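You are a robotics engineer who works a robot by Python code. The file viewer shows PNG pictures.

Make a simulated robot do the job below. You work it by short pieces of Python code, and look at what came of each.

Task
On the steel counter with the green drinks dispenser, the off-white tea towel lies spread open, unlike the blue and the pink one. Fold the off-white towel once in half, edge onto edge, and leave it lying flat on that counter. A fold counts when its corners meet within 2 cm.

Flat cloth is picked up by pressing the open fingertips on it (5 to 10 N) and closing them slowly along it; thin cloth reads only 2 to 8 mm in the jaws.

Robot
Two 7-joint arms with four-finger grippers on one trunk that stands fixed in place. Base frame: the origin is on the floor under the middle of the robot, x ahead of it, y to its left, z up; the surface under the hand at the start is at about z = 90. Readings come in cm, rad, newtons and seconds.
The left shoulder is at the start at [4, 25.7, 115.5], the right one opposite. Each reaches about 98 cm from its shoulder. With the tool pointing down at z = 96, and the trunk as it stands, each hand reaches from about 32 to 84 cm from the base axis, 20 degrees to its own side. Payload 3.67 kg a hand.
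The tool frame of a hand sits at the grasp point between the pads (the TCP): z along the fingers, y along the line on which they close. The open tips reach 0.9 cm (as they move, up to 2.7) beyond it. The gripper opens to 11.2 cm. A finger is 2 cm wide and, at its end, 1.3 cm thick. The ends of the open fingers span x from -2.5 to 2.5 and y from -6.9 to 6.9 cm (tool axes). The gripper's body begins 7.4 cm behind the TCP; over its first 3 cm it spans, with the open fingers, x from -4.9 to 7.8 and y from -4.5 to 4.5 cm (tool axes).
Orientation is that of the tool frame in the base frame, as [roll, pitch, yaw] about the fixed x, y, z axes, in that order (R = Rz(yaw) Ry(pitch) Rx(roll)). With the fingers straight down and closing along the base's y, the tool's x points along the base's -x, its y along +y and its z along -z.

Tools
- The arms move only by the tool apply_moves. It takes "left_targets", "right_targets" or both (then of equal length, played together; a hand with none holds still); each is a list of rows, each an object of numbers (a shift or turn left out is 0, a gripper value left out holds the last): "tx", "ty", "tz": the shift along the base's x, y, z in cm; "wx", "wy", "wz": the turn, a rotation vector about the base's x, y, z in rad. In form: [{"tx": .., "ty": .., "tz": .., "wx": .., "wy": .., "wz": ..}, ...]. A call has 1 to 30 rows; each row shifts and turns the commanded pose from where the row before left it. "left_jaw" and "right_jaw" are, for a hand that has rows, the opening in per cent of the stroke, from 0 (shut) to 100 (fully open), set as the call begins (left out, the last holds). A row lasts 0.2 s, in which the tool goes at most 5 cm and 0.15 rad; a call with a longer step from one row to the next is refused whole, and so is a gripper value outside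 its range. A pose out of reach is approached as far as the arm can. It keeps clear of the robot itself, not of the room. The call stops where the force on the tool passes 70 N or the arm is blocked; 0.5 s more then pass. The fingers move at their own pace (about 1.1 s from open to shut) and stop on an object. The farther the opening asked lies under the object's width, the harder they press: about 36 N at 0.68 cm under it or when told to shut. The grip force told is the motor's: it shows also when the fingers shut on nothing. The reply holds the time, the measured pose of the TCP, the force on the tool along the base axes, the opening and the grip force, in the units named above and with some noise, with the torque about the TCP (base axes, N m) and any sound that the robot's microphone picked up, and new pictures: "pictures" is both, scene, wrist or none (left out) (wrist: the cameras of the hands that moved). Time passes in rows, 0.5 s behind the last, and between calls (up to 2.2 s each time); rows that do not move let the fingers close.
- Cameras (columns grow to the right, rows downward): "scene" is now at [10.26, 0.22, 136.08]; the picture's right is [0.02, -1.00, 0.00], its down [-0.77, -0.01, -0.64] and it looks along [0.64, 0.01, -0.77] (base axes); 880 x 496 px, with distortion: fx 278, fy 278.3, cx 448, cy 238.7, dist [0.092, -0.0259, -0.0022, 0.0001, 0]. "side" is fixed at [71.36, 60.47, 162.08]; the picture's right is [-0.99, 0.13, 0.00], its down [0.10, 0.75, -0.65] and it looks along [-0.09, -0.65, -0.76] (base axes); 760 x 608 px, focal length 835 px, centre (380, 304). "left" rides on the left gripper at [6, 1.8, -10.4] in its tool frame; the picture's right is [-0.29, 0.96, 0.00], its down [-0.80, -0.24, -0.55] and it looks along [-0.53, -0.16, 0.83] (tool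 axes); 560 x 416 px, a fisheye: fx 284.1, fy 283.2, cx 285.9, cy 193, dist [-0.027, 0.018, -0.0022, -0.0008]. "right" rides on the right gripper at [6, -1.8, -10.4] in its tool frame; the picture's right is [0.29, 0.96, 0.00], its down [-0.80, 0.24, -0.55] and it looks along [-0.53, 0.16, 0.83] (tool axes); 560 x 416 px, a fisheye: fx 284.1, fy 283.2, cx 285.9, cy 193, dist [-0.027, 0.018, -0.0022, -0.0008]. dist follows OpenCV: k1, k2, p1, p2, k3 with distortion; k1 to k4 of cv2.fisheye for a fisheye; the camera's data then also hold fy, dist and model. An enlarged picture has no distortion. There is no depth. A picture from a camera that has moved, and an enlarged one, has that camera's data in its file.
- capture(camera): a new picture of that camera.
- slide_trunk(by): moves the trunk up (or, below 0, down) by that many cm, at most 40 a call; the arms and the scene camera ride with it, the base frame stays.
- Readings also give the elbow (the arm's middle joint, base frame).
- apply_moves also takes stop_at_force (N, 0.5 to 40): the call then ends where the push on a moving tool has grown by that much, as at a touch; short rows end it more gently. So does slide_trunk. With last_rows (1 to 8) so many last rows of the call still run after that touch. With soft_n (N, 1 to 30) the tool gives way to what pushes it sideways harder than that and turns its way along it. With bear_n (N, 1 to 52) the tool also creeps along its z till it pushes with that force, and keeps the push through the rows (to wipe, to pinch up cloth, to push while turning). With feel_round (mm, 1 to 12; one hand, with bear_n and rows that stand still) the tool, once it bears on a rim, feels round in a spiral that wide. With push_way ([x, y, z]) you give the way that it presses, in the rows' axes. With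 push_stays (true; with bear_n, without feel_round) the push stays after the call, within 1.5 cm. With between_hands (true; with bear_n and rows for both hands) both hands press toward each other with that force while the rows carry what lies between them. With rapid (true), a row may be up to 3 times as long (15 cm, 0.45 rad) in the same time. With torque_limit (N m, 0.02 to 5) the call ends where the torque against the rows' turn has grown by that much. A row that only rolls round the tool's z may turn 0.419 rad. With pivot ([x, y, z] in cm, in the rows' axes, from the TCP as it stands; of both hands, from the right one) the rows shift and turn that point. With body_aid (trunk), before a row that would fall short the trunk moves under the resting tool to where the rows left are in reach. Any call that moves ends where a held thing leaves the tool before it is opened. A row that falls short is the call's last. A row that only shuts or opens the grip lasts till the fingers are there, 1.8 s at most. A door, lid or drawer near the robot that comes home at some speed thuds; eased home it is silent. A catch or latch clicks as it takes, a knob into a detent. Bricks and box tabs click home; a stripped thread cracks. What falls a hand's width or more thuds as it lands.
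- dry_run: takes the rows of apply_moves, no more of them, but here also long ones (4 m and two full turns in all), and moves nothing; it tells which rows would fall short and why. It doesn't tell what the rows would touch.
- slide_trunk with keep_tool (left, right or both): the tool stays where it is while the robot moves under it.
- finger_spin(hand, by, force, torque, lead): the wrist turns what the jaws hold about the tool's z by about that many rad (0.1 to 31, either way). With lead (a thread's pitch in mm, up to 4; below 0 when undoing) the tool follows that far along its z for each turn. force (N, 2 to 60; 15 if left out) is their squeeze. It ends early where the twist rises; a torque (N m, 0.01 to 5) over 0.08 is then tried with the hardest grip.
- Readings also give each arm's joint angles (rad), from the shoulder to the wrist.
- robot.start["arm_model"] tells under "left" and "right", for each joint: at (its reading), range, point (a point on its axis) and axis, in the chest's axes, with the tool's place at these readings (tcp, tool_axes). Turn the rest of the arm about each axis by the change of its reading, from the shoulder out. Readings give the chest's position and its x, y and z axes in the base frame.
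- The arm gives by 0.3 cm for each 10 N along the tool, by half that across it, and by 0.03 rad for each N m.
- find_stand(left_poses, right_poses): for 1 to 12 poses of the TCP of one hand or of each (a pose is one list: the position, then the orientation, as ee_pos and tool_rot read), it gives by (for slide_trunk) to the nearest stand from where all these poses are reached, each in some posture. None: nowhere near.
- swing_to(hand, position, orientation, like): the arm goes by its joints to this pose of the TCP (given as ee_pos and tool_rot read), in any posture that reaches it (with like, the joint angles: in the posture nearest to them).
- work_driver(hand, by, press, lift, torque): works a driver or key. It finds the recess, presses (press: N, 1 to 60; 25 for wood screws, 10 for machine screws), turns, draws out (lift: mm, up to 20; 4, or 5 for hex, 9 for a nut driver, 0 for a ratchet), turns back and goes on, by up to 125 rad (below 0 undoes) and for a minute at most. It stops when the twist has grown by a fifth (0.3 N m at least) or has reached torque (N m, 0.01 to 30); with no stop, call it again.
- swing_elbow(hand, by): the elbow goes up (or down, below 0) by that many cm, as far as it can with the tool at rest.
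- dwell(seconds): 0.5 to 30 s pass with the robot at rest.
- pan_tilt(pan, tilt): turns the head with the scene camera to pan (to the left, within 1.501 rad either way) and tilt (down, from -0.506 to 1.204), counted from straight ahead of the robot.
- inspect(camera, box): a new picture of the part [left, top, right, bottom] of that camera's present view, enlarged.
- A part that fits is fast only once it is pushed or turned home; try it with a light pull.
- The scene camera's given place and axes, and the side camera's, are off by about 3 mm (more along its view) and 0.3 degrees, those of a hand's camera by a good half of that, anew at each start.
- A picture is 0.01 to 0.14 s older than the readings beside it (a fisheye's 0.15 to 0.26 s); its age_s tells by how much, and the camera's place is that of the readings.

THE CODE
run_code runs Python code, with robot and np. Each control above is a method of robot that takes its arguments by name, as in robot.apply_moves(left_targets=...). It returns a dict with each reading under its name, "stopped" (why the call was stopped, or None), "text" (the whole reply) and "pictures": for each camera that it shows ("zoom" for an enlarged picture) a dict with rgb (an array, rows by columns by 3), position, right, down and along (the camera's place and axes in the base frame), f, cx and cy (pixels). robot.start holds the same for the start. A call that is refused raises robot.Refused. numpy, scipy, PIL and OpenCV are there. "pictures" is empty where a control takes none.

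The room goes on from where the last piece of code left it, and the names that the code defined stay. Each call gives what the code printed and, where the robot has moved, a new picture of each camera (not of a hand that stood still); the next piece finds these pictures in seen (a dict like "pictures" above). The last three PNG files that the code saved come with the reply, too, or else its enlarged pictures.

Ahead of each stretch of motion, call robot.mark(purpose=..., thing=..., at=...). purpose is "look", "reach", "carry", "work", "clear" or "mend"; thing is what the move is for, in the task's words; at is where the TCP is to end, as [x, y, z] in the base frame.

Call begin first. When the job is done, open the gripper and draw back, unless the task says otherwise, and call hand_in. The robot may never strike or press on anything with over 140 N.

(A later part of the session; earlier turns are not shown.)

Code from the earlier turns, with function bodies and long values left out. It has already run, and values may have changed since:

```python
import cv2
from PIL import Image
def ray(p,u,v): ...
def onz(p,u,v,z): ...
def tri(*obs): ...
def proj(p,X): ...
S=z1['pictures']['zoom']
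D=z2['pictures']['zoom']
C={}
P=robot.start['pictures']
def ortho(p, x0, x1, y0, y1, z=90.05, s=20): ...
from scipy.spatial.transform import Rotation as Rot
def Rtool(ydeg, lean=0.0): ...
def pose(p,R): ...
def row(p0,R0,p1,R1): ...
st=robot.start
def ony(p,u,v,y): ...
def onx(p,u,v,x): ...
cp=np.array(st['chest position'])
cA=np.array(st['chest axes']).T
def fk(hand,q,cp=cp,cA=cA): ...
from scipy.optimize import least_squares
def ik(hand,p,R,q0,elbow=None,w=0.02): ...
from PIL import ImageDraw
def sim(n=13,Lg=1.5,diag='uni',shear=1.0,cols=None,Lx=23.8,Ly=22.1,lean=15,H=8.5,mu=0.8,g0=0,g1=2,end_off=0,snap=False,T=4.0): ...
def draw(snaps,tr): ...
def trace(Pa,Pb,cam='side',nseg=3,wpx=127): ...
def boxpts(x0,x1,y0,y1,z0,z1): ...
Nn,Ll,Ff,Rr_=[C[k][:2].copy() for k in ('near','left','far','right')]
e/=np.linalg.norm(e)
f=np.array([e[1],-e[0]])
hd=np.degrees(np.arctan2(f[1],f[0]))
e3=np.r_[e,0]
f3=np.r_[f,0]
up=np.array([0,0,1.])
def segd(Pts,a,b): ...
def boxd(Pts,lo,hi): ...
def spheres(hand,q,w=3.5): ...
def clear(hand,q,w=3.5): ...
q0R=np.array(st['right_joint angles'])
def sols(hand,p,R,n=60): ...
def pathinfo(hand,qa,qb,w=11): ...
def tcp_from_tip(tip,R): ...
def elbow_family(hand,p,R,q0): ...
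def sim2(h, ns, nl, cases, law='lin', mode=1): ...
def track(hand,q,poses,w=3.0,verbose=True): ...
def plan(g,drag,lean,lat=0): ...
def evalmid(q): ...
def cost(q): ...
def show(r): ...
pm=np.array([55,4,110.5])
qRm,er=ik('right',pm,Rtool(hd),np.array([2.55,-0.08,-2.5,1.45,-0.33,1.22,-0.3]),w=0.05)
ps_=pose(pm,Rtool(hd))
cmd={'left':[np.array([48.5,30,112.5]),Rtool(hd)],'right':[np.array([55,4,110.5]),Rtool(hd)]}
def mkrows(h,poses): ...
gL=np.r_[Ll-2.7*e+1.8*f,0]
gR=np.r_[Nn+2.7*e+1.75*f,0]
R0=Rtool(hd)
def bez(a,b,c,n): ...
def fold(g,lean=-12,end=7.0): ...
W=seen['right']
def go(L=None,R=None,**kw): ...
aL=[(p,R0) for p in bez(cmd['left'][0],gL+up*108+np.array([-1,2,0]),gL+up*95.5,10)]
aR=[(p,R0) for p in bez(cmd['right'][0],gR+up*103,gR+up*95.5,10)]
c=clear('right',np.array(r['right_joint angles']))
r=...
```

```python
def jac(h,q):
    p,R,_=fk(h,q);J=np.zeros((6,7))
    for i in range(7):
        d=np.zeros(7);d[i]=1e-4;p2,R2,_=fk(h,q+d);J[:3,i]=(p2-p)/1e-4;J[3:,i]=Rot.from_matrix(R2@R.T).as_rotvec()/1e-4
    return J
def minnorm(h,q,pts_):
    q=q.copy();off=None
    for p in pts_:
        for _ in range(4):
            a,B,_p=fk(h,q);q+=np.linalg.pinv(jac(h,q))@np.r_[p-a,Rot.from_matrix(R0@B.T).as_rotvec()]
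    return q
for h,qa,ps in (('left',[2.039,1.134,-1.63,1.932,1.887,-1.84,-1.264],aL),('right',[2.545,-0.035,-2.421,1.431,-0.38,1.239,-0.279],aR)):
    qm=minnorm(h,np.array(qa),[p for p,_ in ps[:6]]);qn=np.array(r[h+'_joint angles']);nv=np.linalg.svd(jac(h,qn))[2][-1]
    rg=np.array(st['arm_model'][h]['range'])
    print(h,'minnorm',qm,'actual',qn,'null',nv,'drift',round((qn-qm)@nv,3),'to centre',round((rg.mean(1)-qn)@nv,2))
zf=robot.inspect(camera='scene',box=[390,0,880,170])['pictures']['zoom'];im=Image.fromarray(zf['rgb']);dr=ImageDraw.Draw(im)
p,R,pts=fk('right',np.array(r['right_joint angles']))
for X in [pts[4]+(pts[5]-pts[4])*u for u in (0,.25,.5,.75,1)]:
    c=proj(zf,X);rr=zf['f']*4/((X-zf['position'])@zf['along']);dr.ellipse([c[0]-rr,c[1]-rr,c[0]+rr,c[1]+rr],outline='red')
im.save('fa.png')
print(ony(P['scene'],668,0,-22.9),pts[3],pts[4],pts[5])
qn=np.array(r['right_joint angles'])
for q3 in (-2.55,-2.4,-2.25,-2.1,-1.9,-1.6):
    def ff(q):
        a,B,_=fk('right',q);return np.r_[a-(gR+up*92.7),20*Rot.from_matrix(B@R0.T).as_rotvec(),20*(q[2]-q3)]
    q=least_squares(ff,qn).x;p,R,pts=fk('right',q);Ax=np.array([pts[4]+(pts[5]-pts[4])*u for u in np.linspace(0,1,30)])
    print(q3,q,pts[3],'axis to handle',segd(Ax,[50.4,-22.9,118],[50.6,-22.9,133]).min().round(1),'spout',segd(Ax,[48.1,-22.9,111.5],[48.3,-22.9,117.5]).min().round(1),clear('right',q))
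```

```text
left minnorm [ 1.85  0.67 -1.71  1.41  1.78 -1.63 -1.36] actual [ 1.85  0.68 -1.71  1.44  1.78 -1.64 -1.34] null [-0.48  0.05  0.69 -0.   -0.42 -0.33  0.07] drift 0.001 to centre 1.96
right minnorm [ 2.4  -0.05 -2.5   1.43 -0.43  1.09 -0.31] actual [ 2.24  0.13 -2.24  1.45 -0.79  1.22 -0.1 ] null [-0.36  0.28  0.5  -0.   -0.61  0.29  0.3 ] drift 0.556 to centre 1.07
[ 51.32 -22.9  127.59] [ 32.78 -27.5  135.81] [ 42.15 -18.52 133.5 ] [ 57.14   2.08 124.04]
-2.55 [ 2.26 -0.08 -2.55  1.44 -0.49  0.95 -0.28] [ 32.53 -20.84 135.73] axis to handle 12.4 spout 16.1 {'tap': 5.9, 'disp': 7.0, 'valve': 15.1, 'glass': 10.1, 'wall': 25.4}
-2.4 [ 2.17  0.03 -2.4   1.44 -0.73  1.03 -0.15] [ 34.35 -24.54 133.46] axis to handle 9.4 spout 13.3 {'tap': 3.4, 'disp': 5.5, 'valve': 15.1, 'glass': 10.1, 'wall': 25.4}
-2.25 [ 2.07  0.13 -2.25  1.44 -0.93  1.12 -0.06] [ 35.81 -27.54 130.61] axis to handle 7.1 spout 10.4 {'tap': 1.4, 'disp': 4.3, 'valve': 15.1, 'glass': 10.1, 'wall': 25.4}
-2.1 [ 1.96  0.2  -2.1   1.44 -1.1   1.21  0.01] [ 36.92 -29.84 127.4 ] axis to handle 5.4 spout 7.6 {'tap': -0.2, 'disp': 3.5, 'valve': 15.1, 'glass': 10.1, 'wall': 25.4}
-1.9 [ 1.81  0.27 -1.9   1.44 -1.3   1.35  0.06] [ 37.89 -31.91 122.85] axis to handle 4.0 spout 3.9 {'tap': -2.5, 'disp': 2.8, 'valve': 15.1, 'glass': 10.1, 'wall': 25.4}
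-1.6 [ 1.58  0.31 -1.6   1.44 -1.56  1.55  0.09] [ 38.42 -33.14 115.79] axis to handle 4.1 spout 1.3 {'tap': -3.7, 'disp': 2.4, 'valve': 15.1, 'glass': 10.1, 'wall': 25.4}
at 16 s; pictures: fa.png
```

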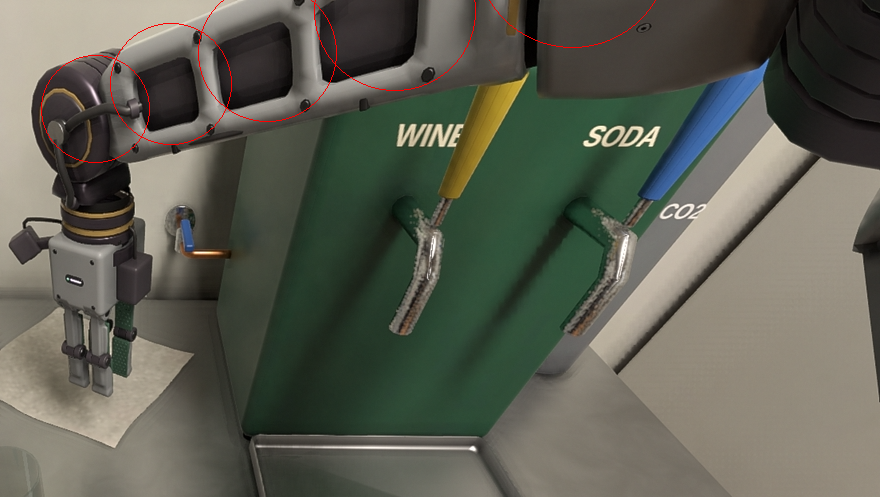

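```python
def axd(q,dz,top=133):
    p,R,pts=fk('right',q,cp=cp+up*dz);Ax=np.array([pts[4]+(pts[5]-pts[4])*u for u in np.linspace(-.35,1,41)])
    return [float(x.min().round(1)) for x in (segd(Ax,[50.4,-22.9,118],[50.6,-22.9,top]),segd(Ax,[48.1,-22.9,111.5],[48.3,-22.9,117.5]),boxd(Ax,[57.3,-55,90],[84,-15,145]))]
Re=Rtool(hd,-12)
for nm,pp,RR in (('pinch',gR+up*92.7,R0),('end',tcp_from_tip(gR+f3*8+up*90.6,Re),Re)):
  for dz in (0,12,22):
    for q3,qi in ((-2.4,qn),(-2.25,qn),(-2.1,qn),(-1.9,qn),(-.8,np.array([.9,0,-.8,1.2,-2.3,1.7,0])),(-.3,np.array([.7,-.2,-.3,1.2,-2.7,1.7,0]))):
        def ff(q):
            a,B,_=fk('right',q,cp=cp+up*dz);return np.r_[a-pp,20*Rot.from_matrix(B@RR.T).as_rotvec(),20*(q[2]-q3)]
        q=least_squares(ff,qi).x;print(nm,dz,q3,q,fk('right',q,cp=cp+up*dz)[2][3],axd(q,dz))
print('now',axd(qn,0),'start',axd(q0R,0))
```

```text
pinch 0 -2.4 [ 2.17  0.03 -2.4   1.44 -0.73  1.03 -0.15] [ 34.35 -24.54 133.46] [9.4, 13.3, 9.7]
pinch 0 -2.25 [ 2.07  0.13 -2.25  1.44 -0.93  1.12 -0.06] [ 35.81 -27.54 130.61] [7.1, 10.4, 8.4]
pinch 0 -2.1 [ 1.96  0.2  -2.1   1.44 -1.1   1.21  0.01] [ 36.92 -29.84 127.4 ] [5.4, 7.5, 7.4]
pinch 0 -1.9 [ 1.81  0.27 -1.9   1.44 -1.3   1.35  0.06] [ 37.89 -31.91 122.85] [4.0, 3.9, 6.6]
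pinch 0 -0.8 [ 0.98  0.07 -0.8   1.44 -2.35  2.07 -0.12] [ 34.53 -25.79  97.89] [16.7, 11.5, 9.3]
pinch 0 -0.3 [ 0.72 -0.36 -0.3   1.44 -3.22  2.23 -0.63] [ 27.66 -12.16  93.04] [23.2, 20.5, 14.8]
pinch 12 -2.4 [ 1.93  0.02 -2.4   1.38 -0.94  0.92 -0.07] [ 37.77 -24.19 137.59] [7.3, 14.7, 8.4]
pinch 12 -2.25 [ 1.83  0.11 -2.25  1.38 -1.13  1.02  0.01] [ 38.5  -27.01 134.67] [5.5, 12.1, 7.4]
pinch 12 -2.1 [ 1.73  0.18 -2.1   1.38 -1.3   1.12  0.05] [ 38.84 -29.2  131.48] [4.4, 9.4, 6.7]
pinch 12 -1.9 [ 1.59  0.25 -1.9   1.38 -1.49  1.25  0.08] [ 38.8  -31.18 127.03] [3.7, 6.0, 6.3]
pinch 12 -0.8 [ 0.79  0.06 -0.8   1.38 -2.53  1.9  -0.22] [ 30.61 -25.36 104.4 ] [15.2, 10.5, 10.6]
pinch 12 -0.3 [ 0.54 -0.34 -0.3   1.38 -3.28  2.   -0.66] [ 23.54 -12.72 101.09] [22.1, 19.6, 15.1]
pinch 22 -2.4 [ 1.7  -0.   -2.4   1.24 -1.08  0.86 -0.04] [ 39.12 -23.26 139.71] [7.1, 15.7, 8.1]
pinch 22 -2.25 [ 1.62  0.08 -2.25  1.24 -1.27  0.96  0.01] [ 39.26 -25.7  137.12] [5.4, 13.4, 7.3]
pinch 22 -2.1 [ 1.53  0.14 -2.1   1.24 -1.43  1.05  0.04] [ 39.05 -27.62 134.32] [4.7, 11.2, 6.9]
pinch 22 -1.9 [ 1.4   0.2  -1.9   1.24 -1.62  1.17  0.04] [ 38.32 -29.4  130.44] [4.5, 8.2, 6.8]
pinch 22 -0.8 [ 0.68  0.03 -0.8   1.24 -2.65  1.72 -0.3 ] [ 27.91 -24.26 111.64] [14.3, 11.1, 11.5]
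pinch 22 -0.3 [ 0.47 -0.32 -0.3   1.24 -3.28  1.79 -0.66] [ 21.68 -13.65 109.41] [20.9, 18.9, 15.0]
end 0 -2.4 [ 2.13  0.05 -2.4   1.37 -0.98  1.03 -0.08] [ 35.05 -25.17 132.25] [7.8, 11.9, 7.6]
end 0 -2.25 [ 2.04  0.14 -2.25  1.37 -1.17  1.13 -0.02] [ 36.25 -27.89 129.59] [5.8, 9.2, 6.4]
end 0 -2.1 [ 1.94  0.21 -2.1   1.37 -1.32  1.23  0.01] [ 37.17 -30.   126.61] [4.2, 6.6, 5.5]
end 0 -1.9 [ 1.8   0.27 -1.9   1.37 -1.51  1.36  0.03] [ 37.99 -31.91 122.37] [2.9, 3.2, 4.8]
end 0 -0.8 [ 1.02  0.09 -0.8   1.37 -2.56  1.99 -0.27] [ 35.2  -26.3   99.11] [15.3, 10.0, 7.2]
end 0 -0.3 [ 0.78 -0.31 -0.3   1.37 -3.33  2.07 -0.72] [ 29.58 -14.01  94.15] [21.6, 18.5, 12.4]
end 12 -2.4 [ 1.9   0.04 -2.4   1.31 -1.18  0.94  0.02] [ 38.07 -24.72 136.58] [6.2, 13.7, 6.6]
end 12 -2.25 [ 1.81  0.12 -2.25  1.31 -1.36  1.04  0.06] [ 38.64 -27.28 133.9 ] [4.5, 11.3, 5.7]
end 12 -2.1 [ 1.72  0.19 -2.1   1.31 -1.51  1.14  0.07] [ 38.89 -29.28 130.96] [3.4, 8.9, 5.0]
end 12 -1.9 [ 1.58  0.25 -1.9   1.31 -1.69  1.27  0.07] [ 38.8  -31.11 126.86] [2.7, 5.7, 4.6]
end 12 -0.8 [ 0.84  0.07 -0.8   1.31 -2.71  1.81 -0.32] [ 31.69 -25.78 105.7 ] [13.5, 8.6, 8.4]
end 12 -0.3 [ 0.61 -0.29 -0.3   1.31 -3.37  1.85 -0.71] [ 25.73 -14.39 102.07] [20.2, 17.3, 12.7]
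end 22 -2.4 [ 1.68  0.01 -2.4   1.16 -1.32  0.88  0.05] [ 39.18 -23.58 138.87] [6.1, 14.9, 6.4]
end 22 -2.25 [ 1.6   0.08 -2.25  1.16 -1.49  0.97  0.07] [ 39.24 -25.78 136.53] [4.7, 12.9, 5.7]
end 22 -2.1 [ 1.52  0.14 -2.1   1.16 -1.63  1.06  0.07] [ 39.02 -27.52 133.99] [4.0, 10.8, 5.3]
end 22 -1.9 [ 1.4   0.19 -1.9   1.16 -1.82  1.17  0.05] [ 38.35 -29.15 130.45] [3.7, 8.0, 5.2]
end 22 -0.8 [ 0.74  0.04 -0.8   1.16 -2.81  1.62 -0.35] [ 29.27 -24.48 112.95] [12.3, 9.4, 9.3]
end 22 -0.3 [ 0.54 -0.28 -0.3   1.16 -3.38  1.63 -0.68] [ 23.97 -14.99 110.42] [18.7, 16.7, 12.8]
now [9.4, 16.8, 10.2] start [5.6, 14.1, 9.2]
at 16 s; pictures: none, as the robot has not moved
```

```python
qnL=np.array(r['left_joint angles'])
for nm,pp,pL,RR in (('pinch',gR+up*92.7,gL+up*92.7,R0),('end',tcp_from_tip(gR+f3*8+up*90.6,Re),tcp_from_tip(gL+f3*8+up*90.6,Re),Re),('end0',gR+f3*8+up*93.3,gL+f3*8+up*93.3,R0)):
  for dz in (-8,-14,-20):
    for q3 in (-2.4,-2.25,-2.1,-1.9):
        def ff(q):
            a,B,_=fk('right',q,cp=cp+up*dz);return np.r_[a-pp,20*Rot.from_matrix(B@RR.T).as_rotvec(),20*(q[2]-q3)]
        q=least_squares(ff,qn).x;print(nm,dz,q3,q,fk('right',q,cp=cp+up*dz)[2][3],axd(q,dz))
    q=qnL.copy()
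    for u in np.linspace(0,1,6)[1:]:
        q,er=ik('left',np.array(r['left_ee_pos'])*(1-u)+u*(pL-up*dz),RR,q,w=0.05)
    pts=fk('left',q,cp=cp+up*dz)[2];Ax=np.array([pts[4]+(pts[5]-pts[4])*u for u in np.linspace(-.35,1,41)])
    print('   left',q,round(er,2),pts[3],'axis-glass',boxd(Ax,[36,6.3,90],[43.4,33.6,102.5]).min().round(1))
```

```text
pinch -8 -2.4 [ 2.31  0.03 -2.4   1.42 -0.61  1.13 -0.22] [ 31.61 -24.43 129.45] [11.0, 12.4, 10.6]
pinch -8 -2.25 [ 2.21  0.12 -2.25  1.42 -0.8   1.21 -0.12] [ 33.42 -27.37 126.88] [8.6, 9.5, 9.2]
pinch -8 -2.1 [ 2.1   0.2  -2.1   1.42 -0.97  1.3  -0.05] [ 34.95 -29.63 123.92] [6.7, 6.7, 8.2]
pinch -8 -1.9 [ 1.96  0.26 -1.9   1.42 -1.17  1.42  0.02] [ 36.54 -31.67 119.62] [4.9, 3.4, 7.1]
   left [ 1.78  0.54 -1.73  1.25  1.76 -1.58 -1.39] 0.0 [ 35.22  41.02 113.74] axis-glass 12.5
pinch -14 -2.4 [ 2.39  0.02 -2.4   1.38 -0.53  1.23 -0.27] [ 29.64 -24.15 125.72] [12.0, 12.0, 11.2]
pinch -14 -2.25 [ 2.3   0.11 -2.25  1.38 -0.71  1.29 -0.17] [ 31.59 -26.96 123.45] [9.7, 9.2, 9.9]
pinch -14 -2.1 [ 2.2   0.18 -2.1   1.38 -0.88  1.37 -0.09] [ 33.33 -29.13 120.78] [7.8, 6.6, 8.8]
pinch -14 -1.9 [ 2.05  0.25 -1.9   1.38 -1.07  1.48 -0.01] [ 35.28 -31.1  116.81] [6.0, 4.1, 7.7]
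   left [ 1.85  0.51 -1.7   1.2   1.79 -1.67 -1.41] 0.0 [ 35.01  40.27 110.1 ] axis-glass 9.8
pinch -20 -2.4 [ 2.46  0.01 -2.4   1.3  -0.46  1.33 -0.31] [ 27.93 -23.66 121.38] [13.0, 12.0, 11.7]
pinch -20 -2.25 [ 2.37  0.09 -2.25  1.3  -0.63  1.39 -0.22] [ 29.91 -26.25 119.45] [10.9, 9.5, 10.5]
pinch -20 -2.1 [ 2.28  0.16 -2.1   1.3  -0.79  1.46 -0.14] [ 31.75 -28.28 117.12] [9.0, 7.3, 9.5]
pinch -20 -1.9 [ 2.14  0.22 -1.9   1.3  -0.99  1.56 -0.06] [ 33.93 -30.14 113.59] [7.5, 5.2, 8.4]
   left [ 1.92  0.47 -1.67  1.12  1.83 -1.76 -1.44] 0.0 [ 34.86  38.95 106.46] axis-glass 7.0
end -8 -2.4 [ 2.26  0.05 -2.4   1.35 -0.86  1.12 -0.17] [ 32.6  -25.02 128.17] [9.2, 10.7, 8.4]
end -8 -2.25 [ 2.17  0.13 -2.25  1.35 -1.04  1.21 -0.1 ] [ 34.12 -27.69 125.75] [7.0, 8.0, 7.2]
end -8 -2.1 [ 2.07  0.2  -2.1   1.35 -1.2   1.31 -0.05] [ 35.41 -29.76 122.98] [5.4, 5.3, 6.2]
end -8 -1.9 [ 1.94  0.26 -1.9   1.35 -1.38  1.43 -0.01] [ 36.79 -31.64 118.96] [3.8, 2.2, 5.3]
   left [ 1.75  0.44 -1.69  1.11  1.7  -1.4  -1.44] 0.0 [ 36.63  38.04 112.98] axis-glass 11.6
end -14 -2.4 [ 2.34  0.04 -2.4   1.3  -0.77  1.21 -0.24] [ 30.82 -24.66 124.42] [10.2, 10.1, 8.9]
end -14 -2.25 [ 2.26  0.12 -2.25  1.3  -0.95  1.29 -0.16] [ 32.48 -27.21 122.26] [8.1, 7.5, 7.8]
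end -14 -2.1 [ 2.16  0.18 -2.1   1.3  -1.1   1.37 -0.11] [ 33.97 -29.19 119.75] [6.4, 5.1, 6.8]
end -14 -1.9 [ 2.03  0.24 -1.9   1.3  -1.3   1.49 -0.06] [ 35.66 -31.01 116.04] [4.9, 2.9, 5.8]
   left [ 1.82  0.42 -1.66  1.05  1.74 -1.49 -1.46] 0.0 [ 36.46  37.15 109.42] axis-glass 8.6
end -20 -2.4 [ 2.41  0.02 -2.4   1.22 -0.7   1.3  -0.3 ] [ 29.29 -24.05 120.07] [11.1, 10.0, 9.5]
end -20 -2.25 [ 2.33  0.1  -2.25  1.22 -0.87  1.37 -0.23] [ 30.98 -26.39 118.23] [9.2, 7.8, 8.4]
end -20 -2.1 [ 2.24  0.16 -2.1   1.22 -1.02  1.45 -0.17] [ 32.56 -28.24 116.04] [7.6, 5.9, 7.4]
end -20 -1.9 [ 2.11  0.21 -1.9   1.22 -1.21  1.56 -0.12] [ 34.46 -29.94 112.74] [6.6, 4.0, 6.4]
   left [ 1.89  0.37 -1.63  0.96  1.77 -1.57 -1.5 ] 0.0 [ 36.28  35.58 105.86] axis-glass 5.4
end0 -8 -2.4 [ 2.18  0.06 -2.4   1.18 -0.66  1.24 -0.35] [ 34.14 -25.44 125.84] [6.4, 8.2, 4.7]
end0 -8 -2.25 [ 2.11  0.13 -2.25  1.18 -0.83  1.31 -0.28] [ 35.24 -27.63 123.76] [4.7, 5.9, 3.7]
end0 -8 -2.1 [ 2.02  0.19 -2.1   1.18 -0.98  1.38 -0.23] [ 36.19 -29.36 121.4 ] [3.3, 3.5, 2.9]
end0 -8 -1.9 [ 1.9   0.24 -1.9   1.18 -1.18  1.48 -0.17] [ 37.24 -30.96 117.97] [1.9, 0.5, 2.1]
   left [ 1.74  0.23 -1.72  0.76  1.76 -1.62 -1.57] 0.0 [ 38.49  30.75 113.01] axis-glass 11.3
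end0 -14 -2.4 [ 2.26  0.05 -2.4   1.13 -0.59  1.34 -0.39] [ 32.74 -24.92 121.96] [7.3, 7.2, 5.2]
end0 -14 -2.25 [ 2.18  0.11 -2.25  1.13 -0.76  1.4  -0.32] [ 33.94 -26.99 120.11] [5.6, 4.9, 4.2]
end0 -14 -2.1 [ 2.1   0.17 -2.1   1.13 -0.91  1.46 -0.26] [ 35.04 -28.62 117.98] [4.2, 2.8, 3.4]
end0 -14 -1.9 [ 1.99  0.22 -1.9   1.13 -1.1   1.55 -0.21] [ 36.33 -30.14 114.83] [3.4, 1.1, 2.5]
   left [ 1.81  0.19 -1.7   0.67  1.78 -1.7  -1.61] 0.0 [ 38.19  29.2  109.5 ] axis-glass 8.1
end0 -20 -2.4 [ 2.31  0.02 -2.4   1.04 -0.54  1.45 -0.43] [ 31.58 -24.05 117.47] [8.2, 7.1, 5.7]
end0 -20 -2.25 [ 2.24  0.08 -2.25  1.04 -0.7   1.5  -0.36] [ 32.79 -25.91 115.9 ] [6.7, 5.3, 4.8]
end0 -20 -2.1 [ 2.17  0.13 -2.1   1.04 -0.85  1.55 -0.31] [ 33.94 -27.39 114.07] [5.7, 3.8, 4.0]
end0 -20 -1.9 [ 2.07  0.18 -1.9   1.04 -1.04  1.63 -0.25] [ 35.36 -28.78 111.32] [5.6, 2.2, 3.2]
   left [ 1.88  0.1  -1.69  0.5   1.79 -1.8  -1.69] 0.0 [ 37.75  25.98 105.8 ] axis-glass 4.7
at 16 s; pictures: none, as the robot has not moved
```

```python
def ef(X): X=np.array(X)[:2]-Nn;return np.array([X@f,X@e])
wl=robot.inspect(camera='left',box=[280,20,420,160])['pictures']['zoom']
wr=robot.inspect(camera='right',box=[230,30,370,170])['pictures']['zoom']
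def orthoEF(p,s0,s1,t0,t1,z=90.1,k=30,grid=True):
    ss=np.arange(s0,s1,1/k);ts=np.arange(t1,t0,-1/k);T,S_=np.meshgrid(ts,ss,indexing='ij')
    X=np.r_[Nn,z]+S_[...,None]*f3+T[...,None]*e3;d=X-p['position'];c=np.stack([d@p['right'],d@p['down'],d@p['along']],-1);m=p.get('model')
    if m is None: u=p['cx']+p['f']*c[...,0]/c[...,2];v=p['cy']+p['f']*c[...,1]/c[...,2]
    else:
        K=np.array([[p['f'],0,p['cx']],[0,p['fy'],p['cy']],[0,0,1.]])
        uv=(cv2.projectPoints(c.reshape(-1,3),np.zeros(3),np.zeros(3),K,np.array(p['dist'],float))[0] if m=='radial' else cv2.fisheye.projectPoints(c.reshape(-1,1,3),np.zeros(3),np.zeros(3),K,np.array(p['dist'],float))[0]).reshape(S_.shape+(2,));u,v=uv[...,0],uv[...,1]
    im=Image.fromarray(cv2.remap(np.ascontiguousarray(p['rgb']),u.astype(np.float32),v.astype(np.float32),cv2.INTER_CUBIC));dr=ImageDraw.Draw(im)
    if grid:
        for s in range(int(np.ceil(s0/2))*2,int(s1)+1,2):
            dr.text(((s-s0)*k+2,0),str(s),fill='red')
            for t in range(int(np.ceil(t0/2))*2,int(t1)+1,2):
                x,y=(s-s0)*k,(t1-t)*k;dr.line([x-2,y,x+2,y],fill='red');dr.line([x,y-2,x,y+2],fill='red');dr.text((0,y-10),str(t),fill='red')
    return np.array(im)
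Image.fromarray(np.hstack([orthoEF(p,-3,8,-3,27) for p in (seen['left'],seen['right'],S,D)])).save('o.png')
print(ef(gL),ef(gR),ef(Ll),ef(Ff),ef(Rr_))
print('L from left cam',ef(onz(seen['left'],315,69,90.1)),'F',ef(onz(seen['left'],517,44,90.1)),'R',ef(onz(seen['left'],501,218,90.1)))
```

```text
[ 1.81 21.16] [1.75 2.7 ] [ 0.01 23.86] [22.09 23.64] [22.1  -0.16]
L from left cam [ 0.47 23.92] F [22.53 23.47] R [22.41 -0.18]
at 16 s; pictures: o.png
```

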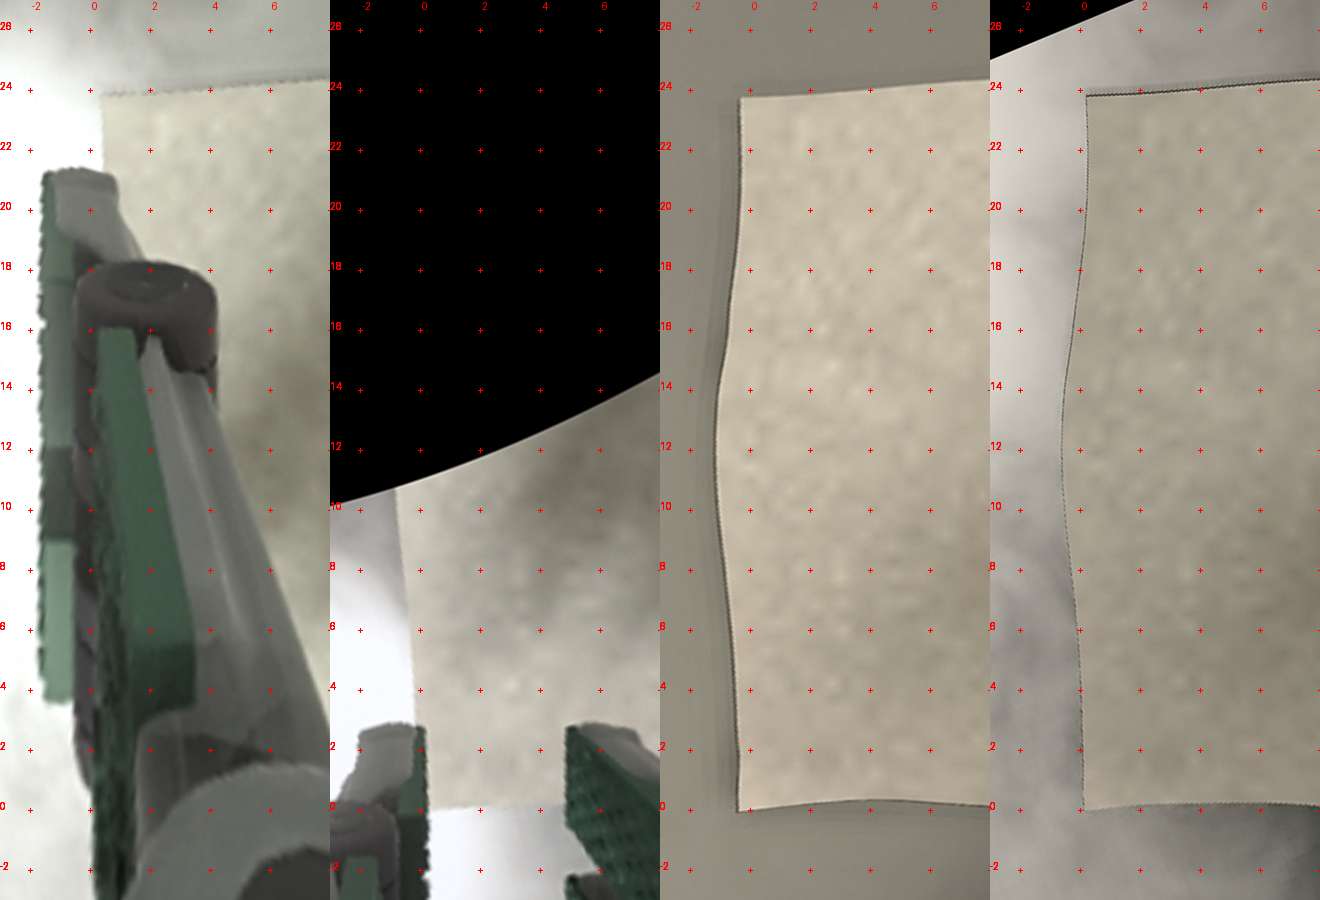

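```python
def P3(s,t,z): return np.r_[Nn,z]+s*f3+t*e3
gL=P3(2.2,21.3,0);gR=P3(1.65,2.8,0)
def lin(h,p1,n,R1=None):
    p0,Ra=cmd[h];R1=Ra if R1 is None else R1;w=Rot.from_matrix(R1@Ra.T).as_rotvec()
    return [(p0+(p1-p0)*u,Rot.from_rotvec(w*u).as_matrix()@Ra) for u in np.linspace(0,1,n+1)[1:]]
robot.mark(purpose='reach',thing='off-white tea towel',at=[float(gL[0]),float(gL[1]),92.7])
r=go(lin('left',gL+up*101.3,3),lin('right',gR+up*101.3,3));show(r)
q=np.array(r['right_joint angles']);print(axd(q,-7.5))
if r['stopped'] is None and axd(q,-7.5)[0]>8:
    r=robot.slide_trunk(by=-7.3);show(r)
    for h in cmd: cmd[h][0]=cmd[h][0]-up*7.3
    cp=np.array(r['chest position']);print(axd(np.array(r['right_joint angles']),0))
```

```text
left [68.21, 17.64, 101.24] [-3.14, 0.0, 1.043] F [-0.5, 0.2, -0.4] w 2.84 g 0.0 q [ 1.8   0.54 -1.73  1.26  1.76 -1.59 -1.39] el [35.08, 40.99, 122.45] {'tap': 35.7, 'disp': 27.1, 'valve': 23.3, 'glass': 13.7, 'wall': 13.9}
right [58.38, 1.87, 101.15] [-3.14, 0.008, 1.042] F [0.4, 0.0, -0.2] w 2.78 g 0.0 q [ 2.23  0.12 -2.24  1.44 -0.79  1.22 -0.11] el [33.26, -27.69, 135.88] {'tap': 3.1, 'disp': 5.8, 'valve': 17.2, 'glass': 11.4, 'wall': 26.1}
stopped None t 17.1 chest [0.66, 0.05, 115.59]
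[9.1, 10.6, 9.9]
left [68.07, 17.45, 94.15] [3.138, 0.001, 1.044] F [-0.2, -0.5, 0.2] w 2.84 g 0.1 q [ 1.81  0.54 -1.74  1.26  1.77 -1.59 -1.39] el [35.23, 40.73, 115.2] {'tap': 35.6, 'disp': 27.1, 'valve': 23.3, 'glass': 13.9, 'wall': 13.9}
right [58.43, 1.88, 94.28] [3.141, 0.005, 1.042] F [0.4, -0.2, -0.6] w 2.78 g 0.1 q [ 2.23  0.13 -2.24  1.43 -0.79  1.22 -0.11] el [33.06, -27.57, 128.32] {'tap': 3.1, 'disp': 5.7, 'valve': 17.2, 'glass': 11.5, 'wall': 26.0}
stopped None t 18.6 chest [0.74, 0.09, 108.13]
[8.8, 10.7, 9.5]
at 19 s; pictures: scene, right, left, side
```

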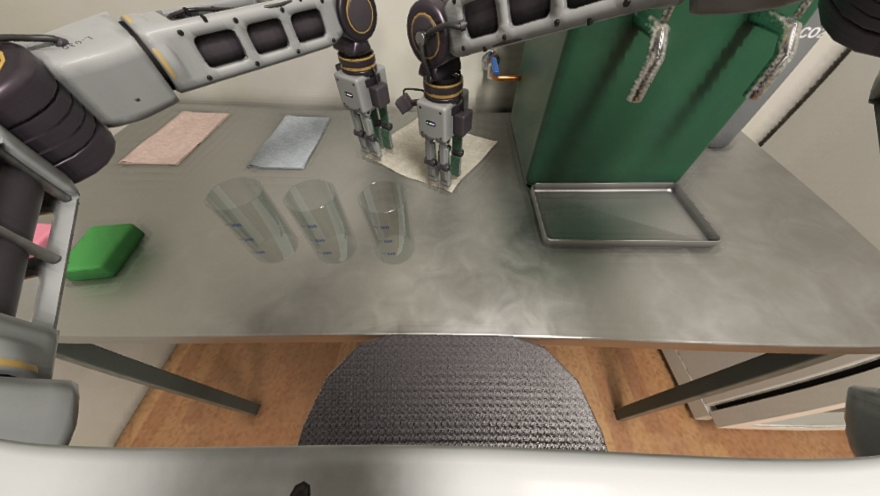

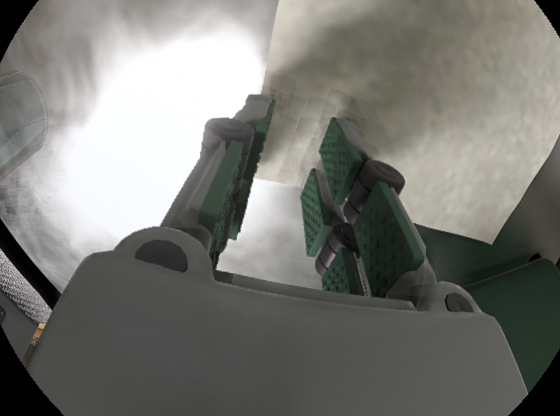

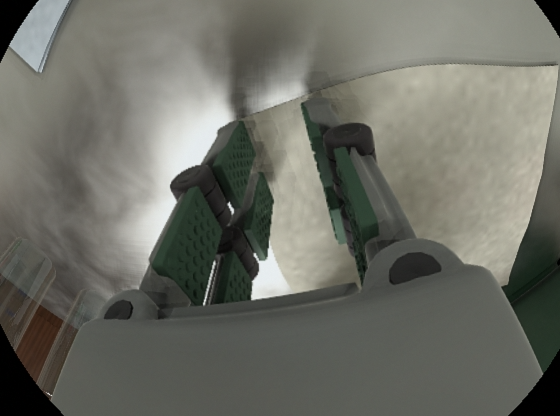

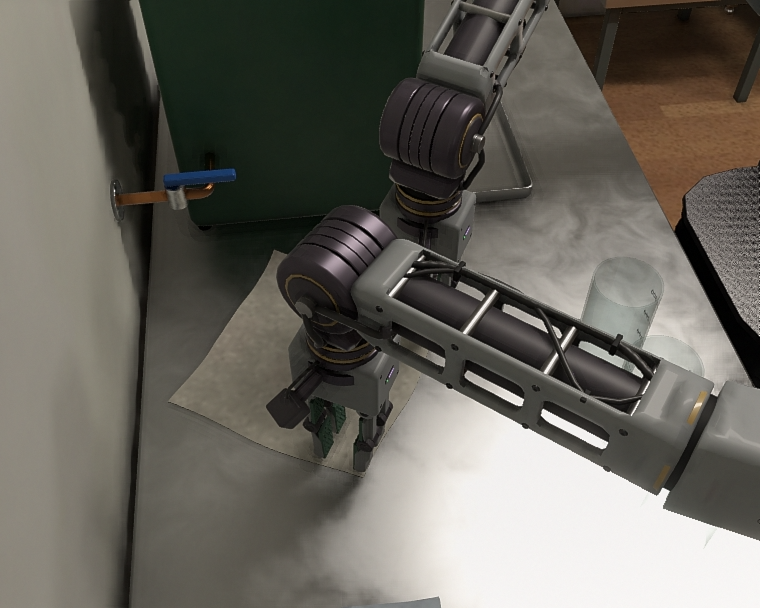

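```python
def setchest(r):
    global cp,cA
    cp=np.array(r['chest position']);cA=np.array(r['chest axes']).T;fk.__defaults__=(cp,cA)
def show(r):
    setchest(r)
    for h in ('left','right'):
        p=r[h+'_ee_pos'];print(h,'st',ef(p),'z',p[2],'rot',r[h+'_tool_rot'],'F',r[h+'_force'],'T',r[h+'_wrist_torque'],'w',r[h+'_gripper_width'],'g',r[h+'_finger_force'])
    q=np.array(r['right_joint angles']);print('  qR',q,'axis dist',axd(q,0),'stopped',r['stopped'],'t',r['time_s'])
Z=[{'tz':0.0}]
robot.mark(purpose='reach',thing='off-white tea towel',at=[float(gL[0]),float(gL[1]),92.6])
r=robot.apply_moves(left_targets=[{'tz':-0.5},{'tz':-0.4}]+Z*4,right_targets=[{'tz':-0.6},{'tz':-0.4}]+Z*4,bear_n=7);show(r);print(r['text'])
```

```text
left st [ 2.13 21.45] z 93.0 rot [3.14, -0.001, 1.044] F [-0.4, 1.1, 7.0] T [0.08, 0.03, -0.01] w 2.84 g 0.0
right st [1.7  2.88] z 92.97 rot [3.141, 0.001, 1.044] F [-0.2, -0.6, 9.4] T [0.04, 0.07, 0.01] w 2.78 g 0.1
  qR [ 2.21  0.12 -2.25  1.44 -0.81  1.2  -0.11] axis dist [8.8, 10.1, 9.6] stopped None t 19.9
time_s: 19.9
left_ee_pos: [68.12, 17.64, 93.0]
left_tool_rot: [3.14, -0.001, 1.044]
left_force: [-0.4, 1.1, 7.0]
left_mean force: [0.3, 0.63, 8.63]
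left_wrist_torque: [0.08, 0.03, -0.01]
left_gripper_width: 2.84
left_finger_force: 0.0
left_joint angles: [1.785, 0.539, -1.735, 1.26, 1.758, -1.576, -1.391]
left_elbow: [35.2, 40.85, 114.66]
right_ee_pos: [58.39, 1.81, 92.97]
right_tool_rot: [3.141, 0.001, 1.044]
right_force: [-0.2, -0.6, 9.4]
right_mean force: [0.14, -0.02, 8.4]
right_wrist_torque: [0.04, 0.07, 0.01]
right_gripper_width: 2.78
right_finger_force: 0.1
right_joint angles: [2.213, 0.124, -2.248, 1.436, -0.805, 1.201, -0.106]
right_elbow: [33.32, -27.43, 127.6]
left joints allow a turn about the tool's z of: [1.571, -4.363]
right joints allow a turn about the tool's z of: [3.316, -2.967]
trunk travel left (down, up): [-20.2, 31.2]
chest position: [0.4, 0.17, 108.15]
chest axes: [[1.0, 0.0001, -0.004], [-0.0001, 1.0, -0.0007], [0.004, 0.0007, 1.0]]
head pan, tilt: [0.019, 0.874]
at 20 s; pictures: scene, right, left, side
```

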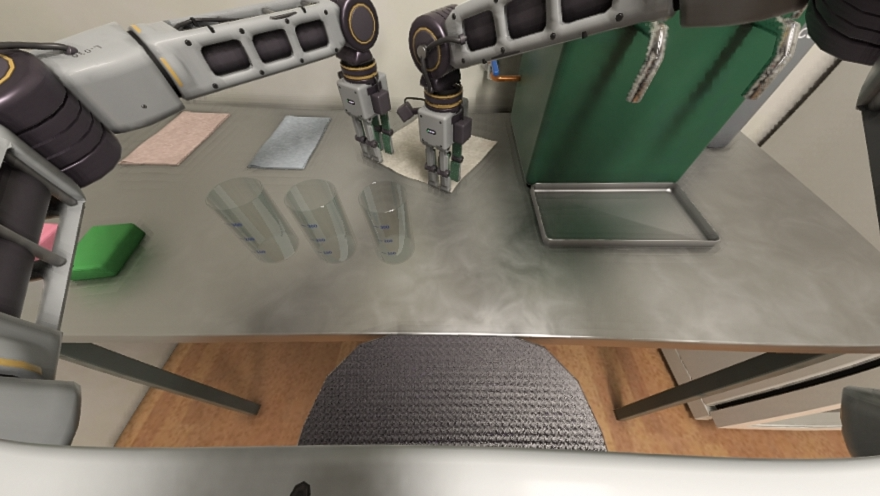

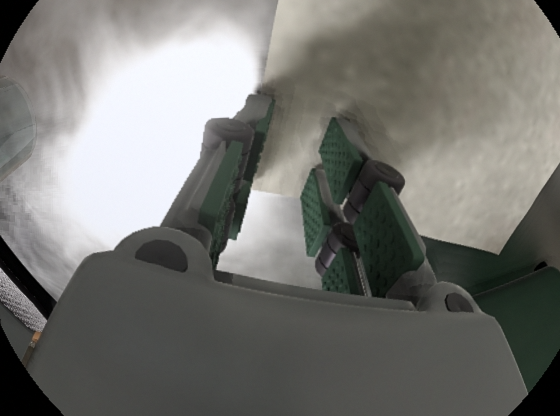

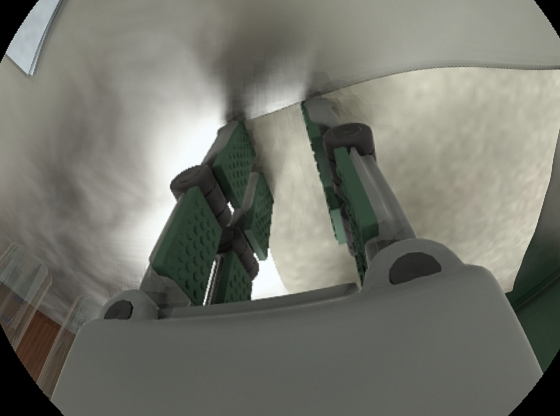

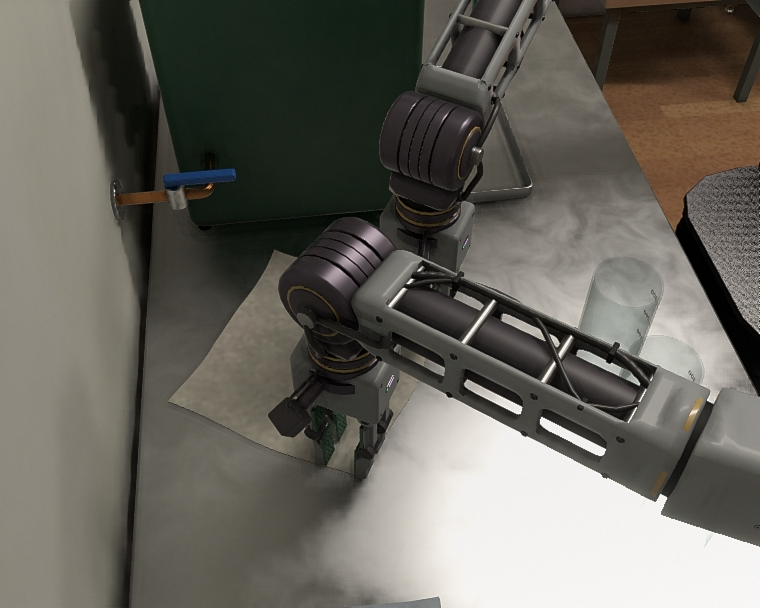

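```python
robot.mark(purpose='work',thing='off-white tea towel',at=[float(gL[0]),float(gL[1]),93.0])
for j in (19,13,7,0):
    r=robot.apply_moves(left_targets=Z*(1 if j else 2),right_targets=Z*(1 if j else 2),left_jaw=j,right_jaw=j,bear_n=7);show(r)
    if r['stopped']: break
a=robot.inspect(camera='left',box=[200,60,380,260]);b=robot.inspect(camera='right',box=[200,60,380,260]);c=robot.inspect(camera='side',box=[260,380,420,510])
```

```text
left st [ 2.14 21.43] z 92.97 rot [3.14, -0.001, 1.044] F [0.5, 1.0, 6.8] T [0.05, 0.02, -0.07] w 1.83 g 0.6
right st [1.52 2.91] z 92.88 rot [-3.14, 0.001, 1.044] F [-0.4, -0.3, 7.0] T [-0.02, 0.06, 0.02] w 1.75 g 0.2
  qR [ 2.21  0.12 -2.25  1.44 -0.81  1.2  -0.1 ] axis dist [8.9, 10.1, 9.7] stopped None t 25.1
left st [ 2.12 21.32] z 92.77 rot [3.14, -0.001, 1.044] F [-0.3, 0.8, 7.6] T [0.04, 0.05, -0.02] w 1.35 g 0.9
right st [1.52 2.91] z 92.85 rot [-3.14, -0.001, 1.044] F [-0.4, 0.0, 6.5] T [0.0, -0.02, 0.04] w 1.28 g 0.1
  qR [ 2.21  0.12 -2.25  1.44 -0.81  1.2  -0.1 ] axis dist [8.8, 10.1, 9.6] stopped None t 30.3
left st [ 2.1  21.33] z 92.73 rot [3.14, 0.001, 1.044] F [-0.2, 0.6, 6.9] T [0.04, 0.02, -0.01] w 0.85 g 12.1
right st [1.49 2.91] z 92.67 rot [-3.14, -0.001, 1.044] F [0.1, -0.3, 5.7] T [0.02, -0.01, 0.01] w 0.59 g 0.4
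  qR [ 2.21  0.12 -2.25  1.44 -0.81  1.2  -0.1 ] axis dist [8.8, 10.0, 9.6] stopped None t 30.9
left st [ 2.09 21.32] z 92.73 rot [3.14, -0.001, 1.044] F [-0.5, 2.4, 6.8] T [0.02, 0.02, -0.01] w 0.85 g 12.8
right st [1.48 2.92] z 92.63 rot [3.141, -0.001, 1.044] F [-1.7, -0.7, 6.7] T [-0.01, 0.0, -0.02] w 0.23 g 35.6
  qR [ 2.21  0.12 -2.25  1.44 -0.81  1.2  -0.1 ] axis dist [8.8, 10.1, 9.7] stopped None t 36.3
at 36 s; pictures: scene, right, left, side, 051_zoom.png, 052_zoom.png, 053_zoom.png
```

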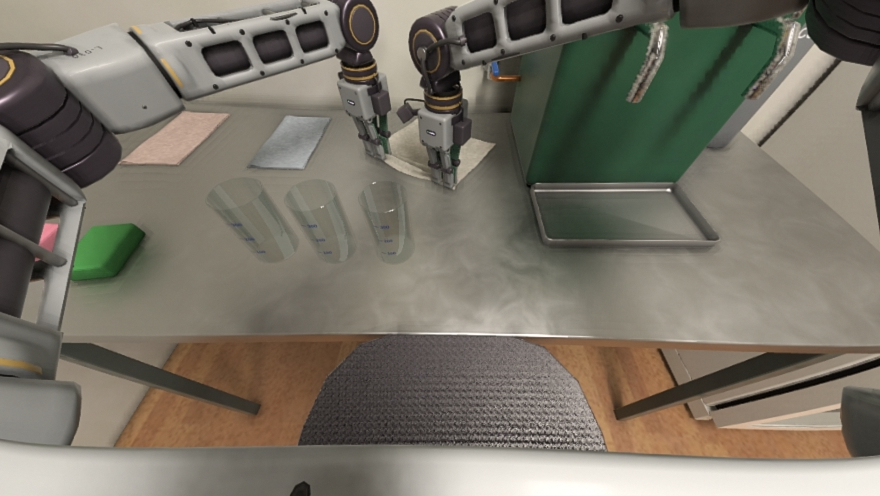

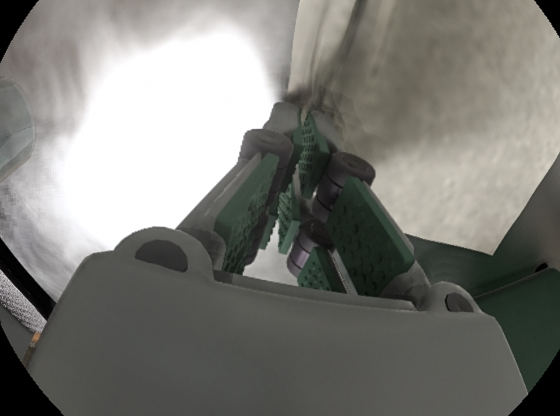

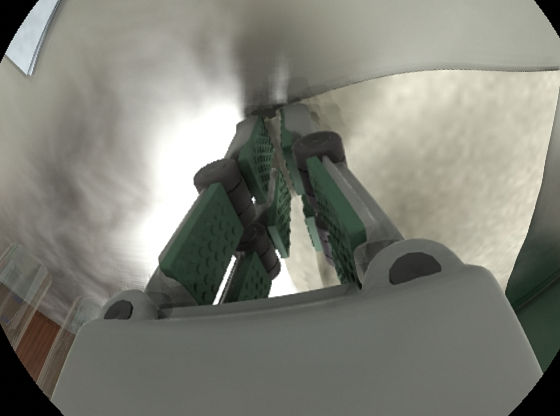

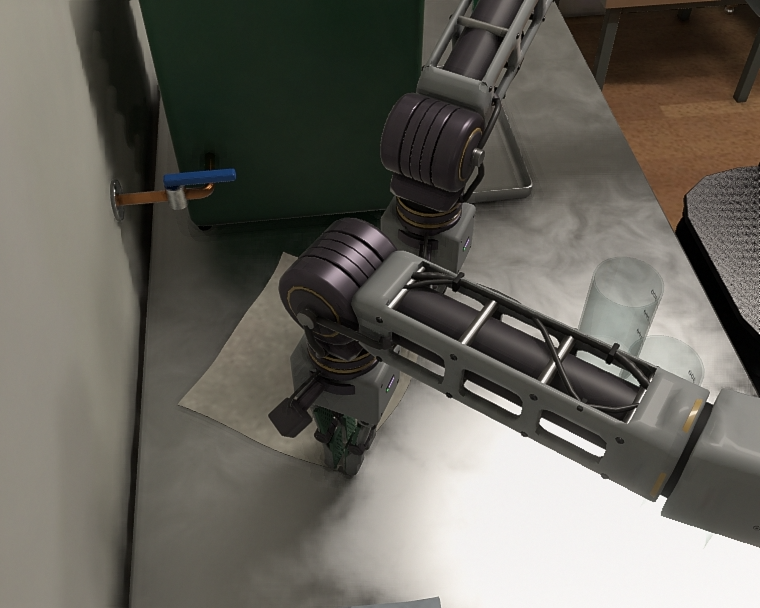

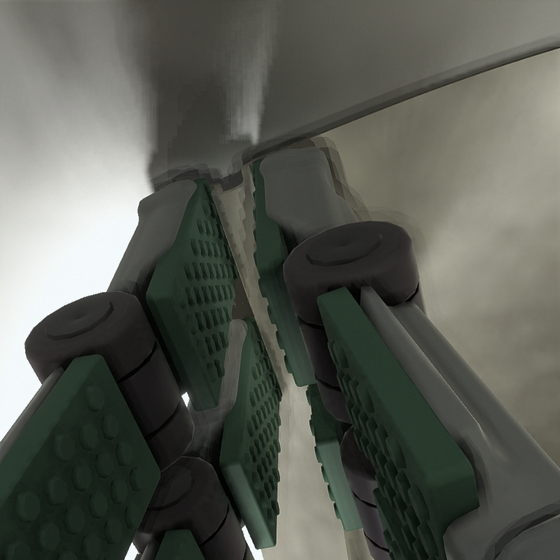

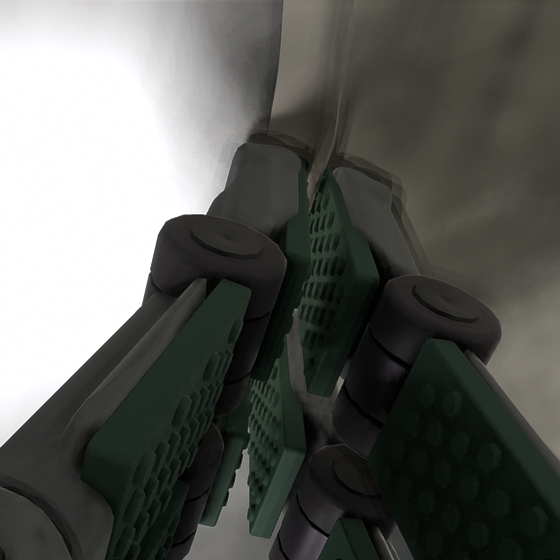

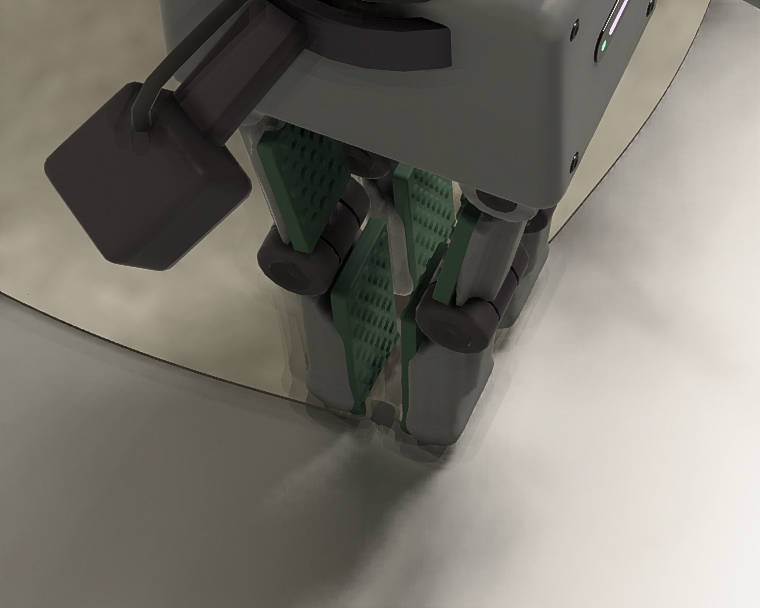

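```python
print(r['text'])
x=robot.capture(camera='left');print(x['text'])
def enh(z,g=0.6):
    a=z['pictures']['zoom']['rgb'].astype(float)/255;return (255*a**g).astype(np.uint8)
a=robot.inspect(camera='left',box=[235,90,325,200]);c=robot.inspect(camera='side',box=[315,440,375,490]);s_=robot.inspect(camera='scene',box=[350,130,480,200])
Image.fromarray(enh(a)).save('a.png');Image.fromarray(enh(c)).save('c.png');Image.fromarray(enh(s_,.9)).save('s.png')
```

```text
time_s: 36.3
left_ee_pos: [68.02, 17.55, 92.73]
left_tool_rot: [3.14, -0.001, 1.044]
left_force: [-0.5, 2.4, 6.8]
left_mean force: [0.0, 0.59, 7.22]
left_wrist_torque: [0.02, 0.02, -0.01]
left_gripper_width: 0.85
left_finger_force: 12.8
left_joint angles: [1.784, 0.539, -1.733, 1.262, 1.756, -1.574, -1.389]
left_elbow: [35.23, 41.0, 114.27]
right_ee_pos: [58.22, 1.96, 92.63]
right_tool_rot: [3.141, -0.001, 1.044]
right_force: [-1.7, -0.7, 6.7]
right_mean force: [-1.07, -0.22, 7.05]
right_wrist_torque: [-0.01, 0.0, -0.02]
right_gripper_width: 0.23
right_finger_force: 35.6
right_joint angles: [2.211, 0.124, -2.248, 1.442, -0.808, 1.196, -0.103]
right_elbow: [33.48, -27.4, 127.71]
left joints allow a turn about the tool's z of: [1.571, -4.363]
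right joints allow a turn about the tool's z of: [3.316, -2.967]
trunk travel left (down, up): [-20.2, 31.2]
chest position: [0.41, 0.17, 108.15]
chest axes: [[1.0, 0.0, -0.004], [0.0, 1.0, -0.0008], [0.004, 0.0008, 1.0]]
head pan, tilt: [0.019, 0.874]
taken
at 36 s; pictures: a.png, c.png, s.png
```

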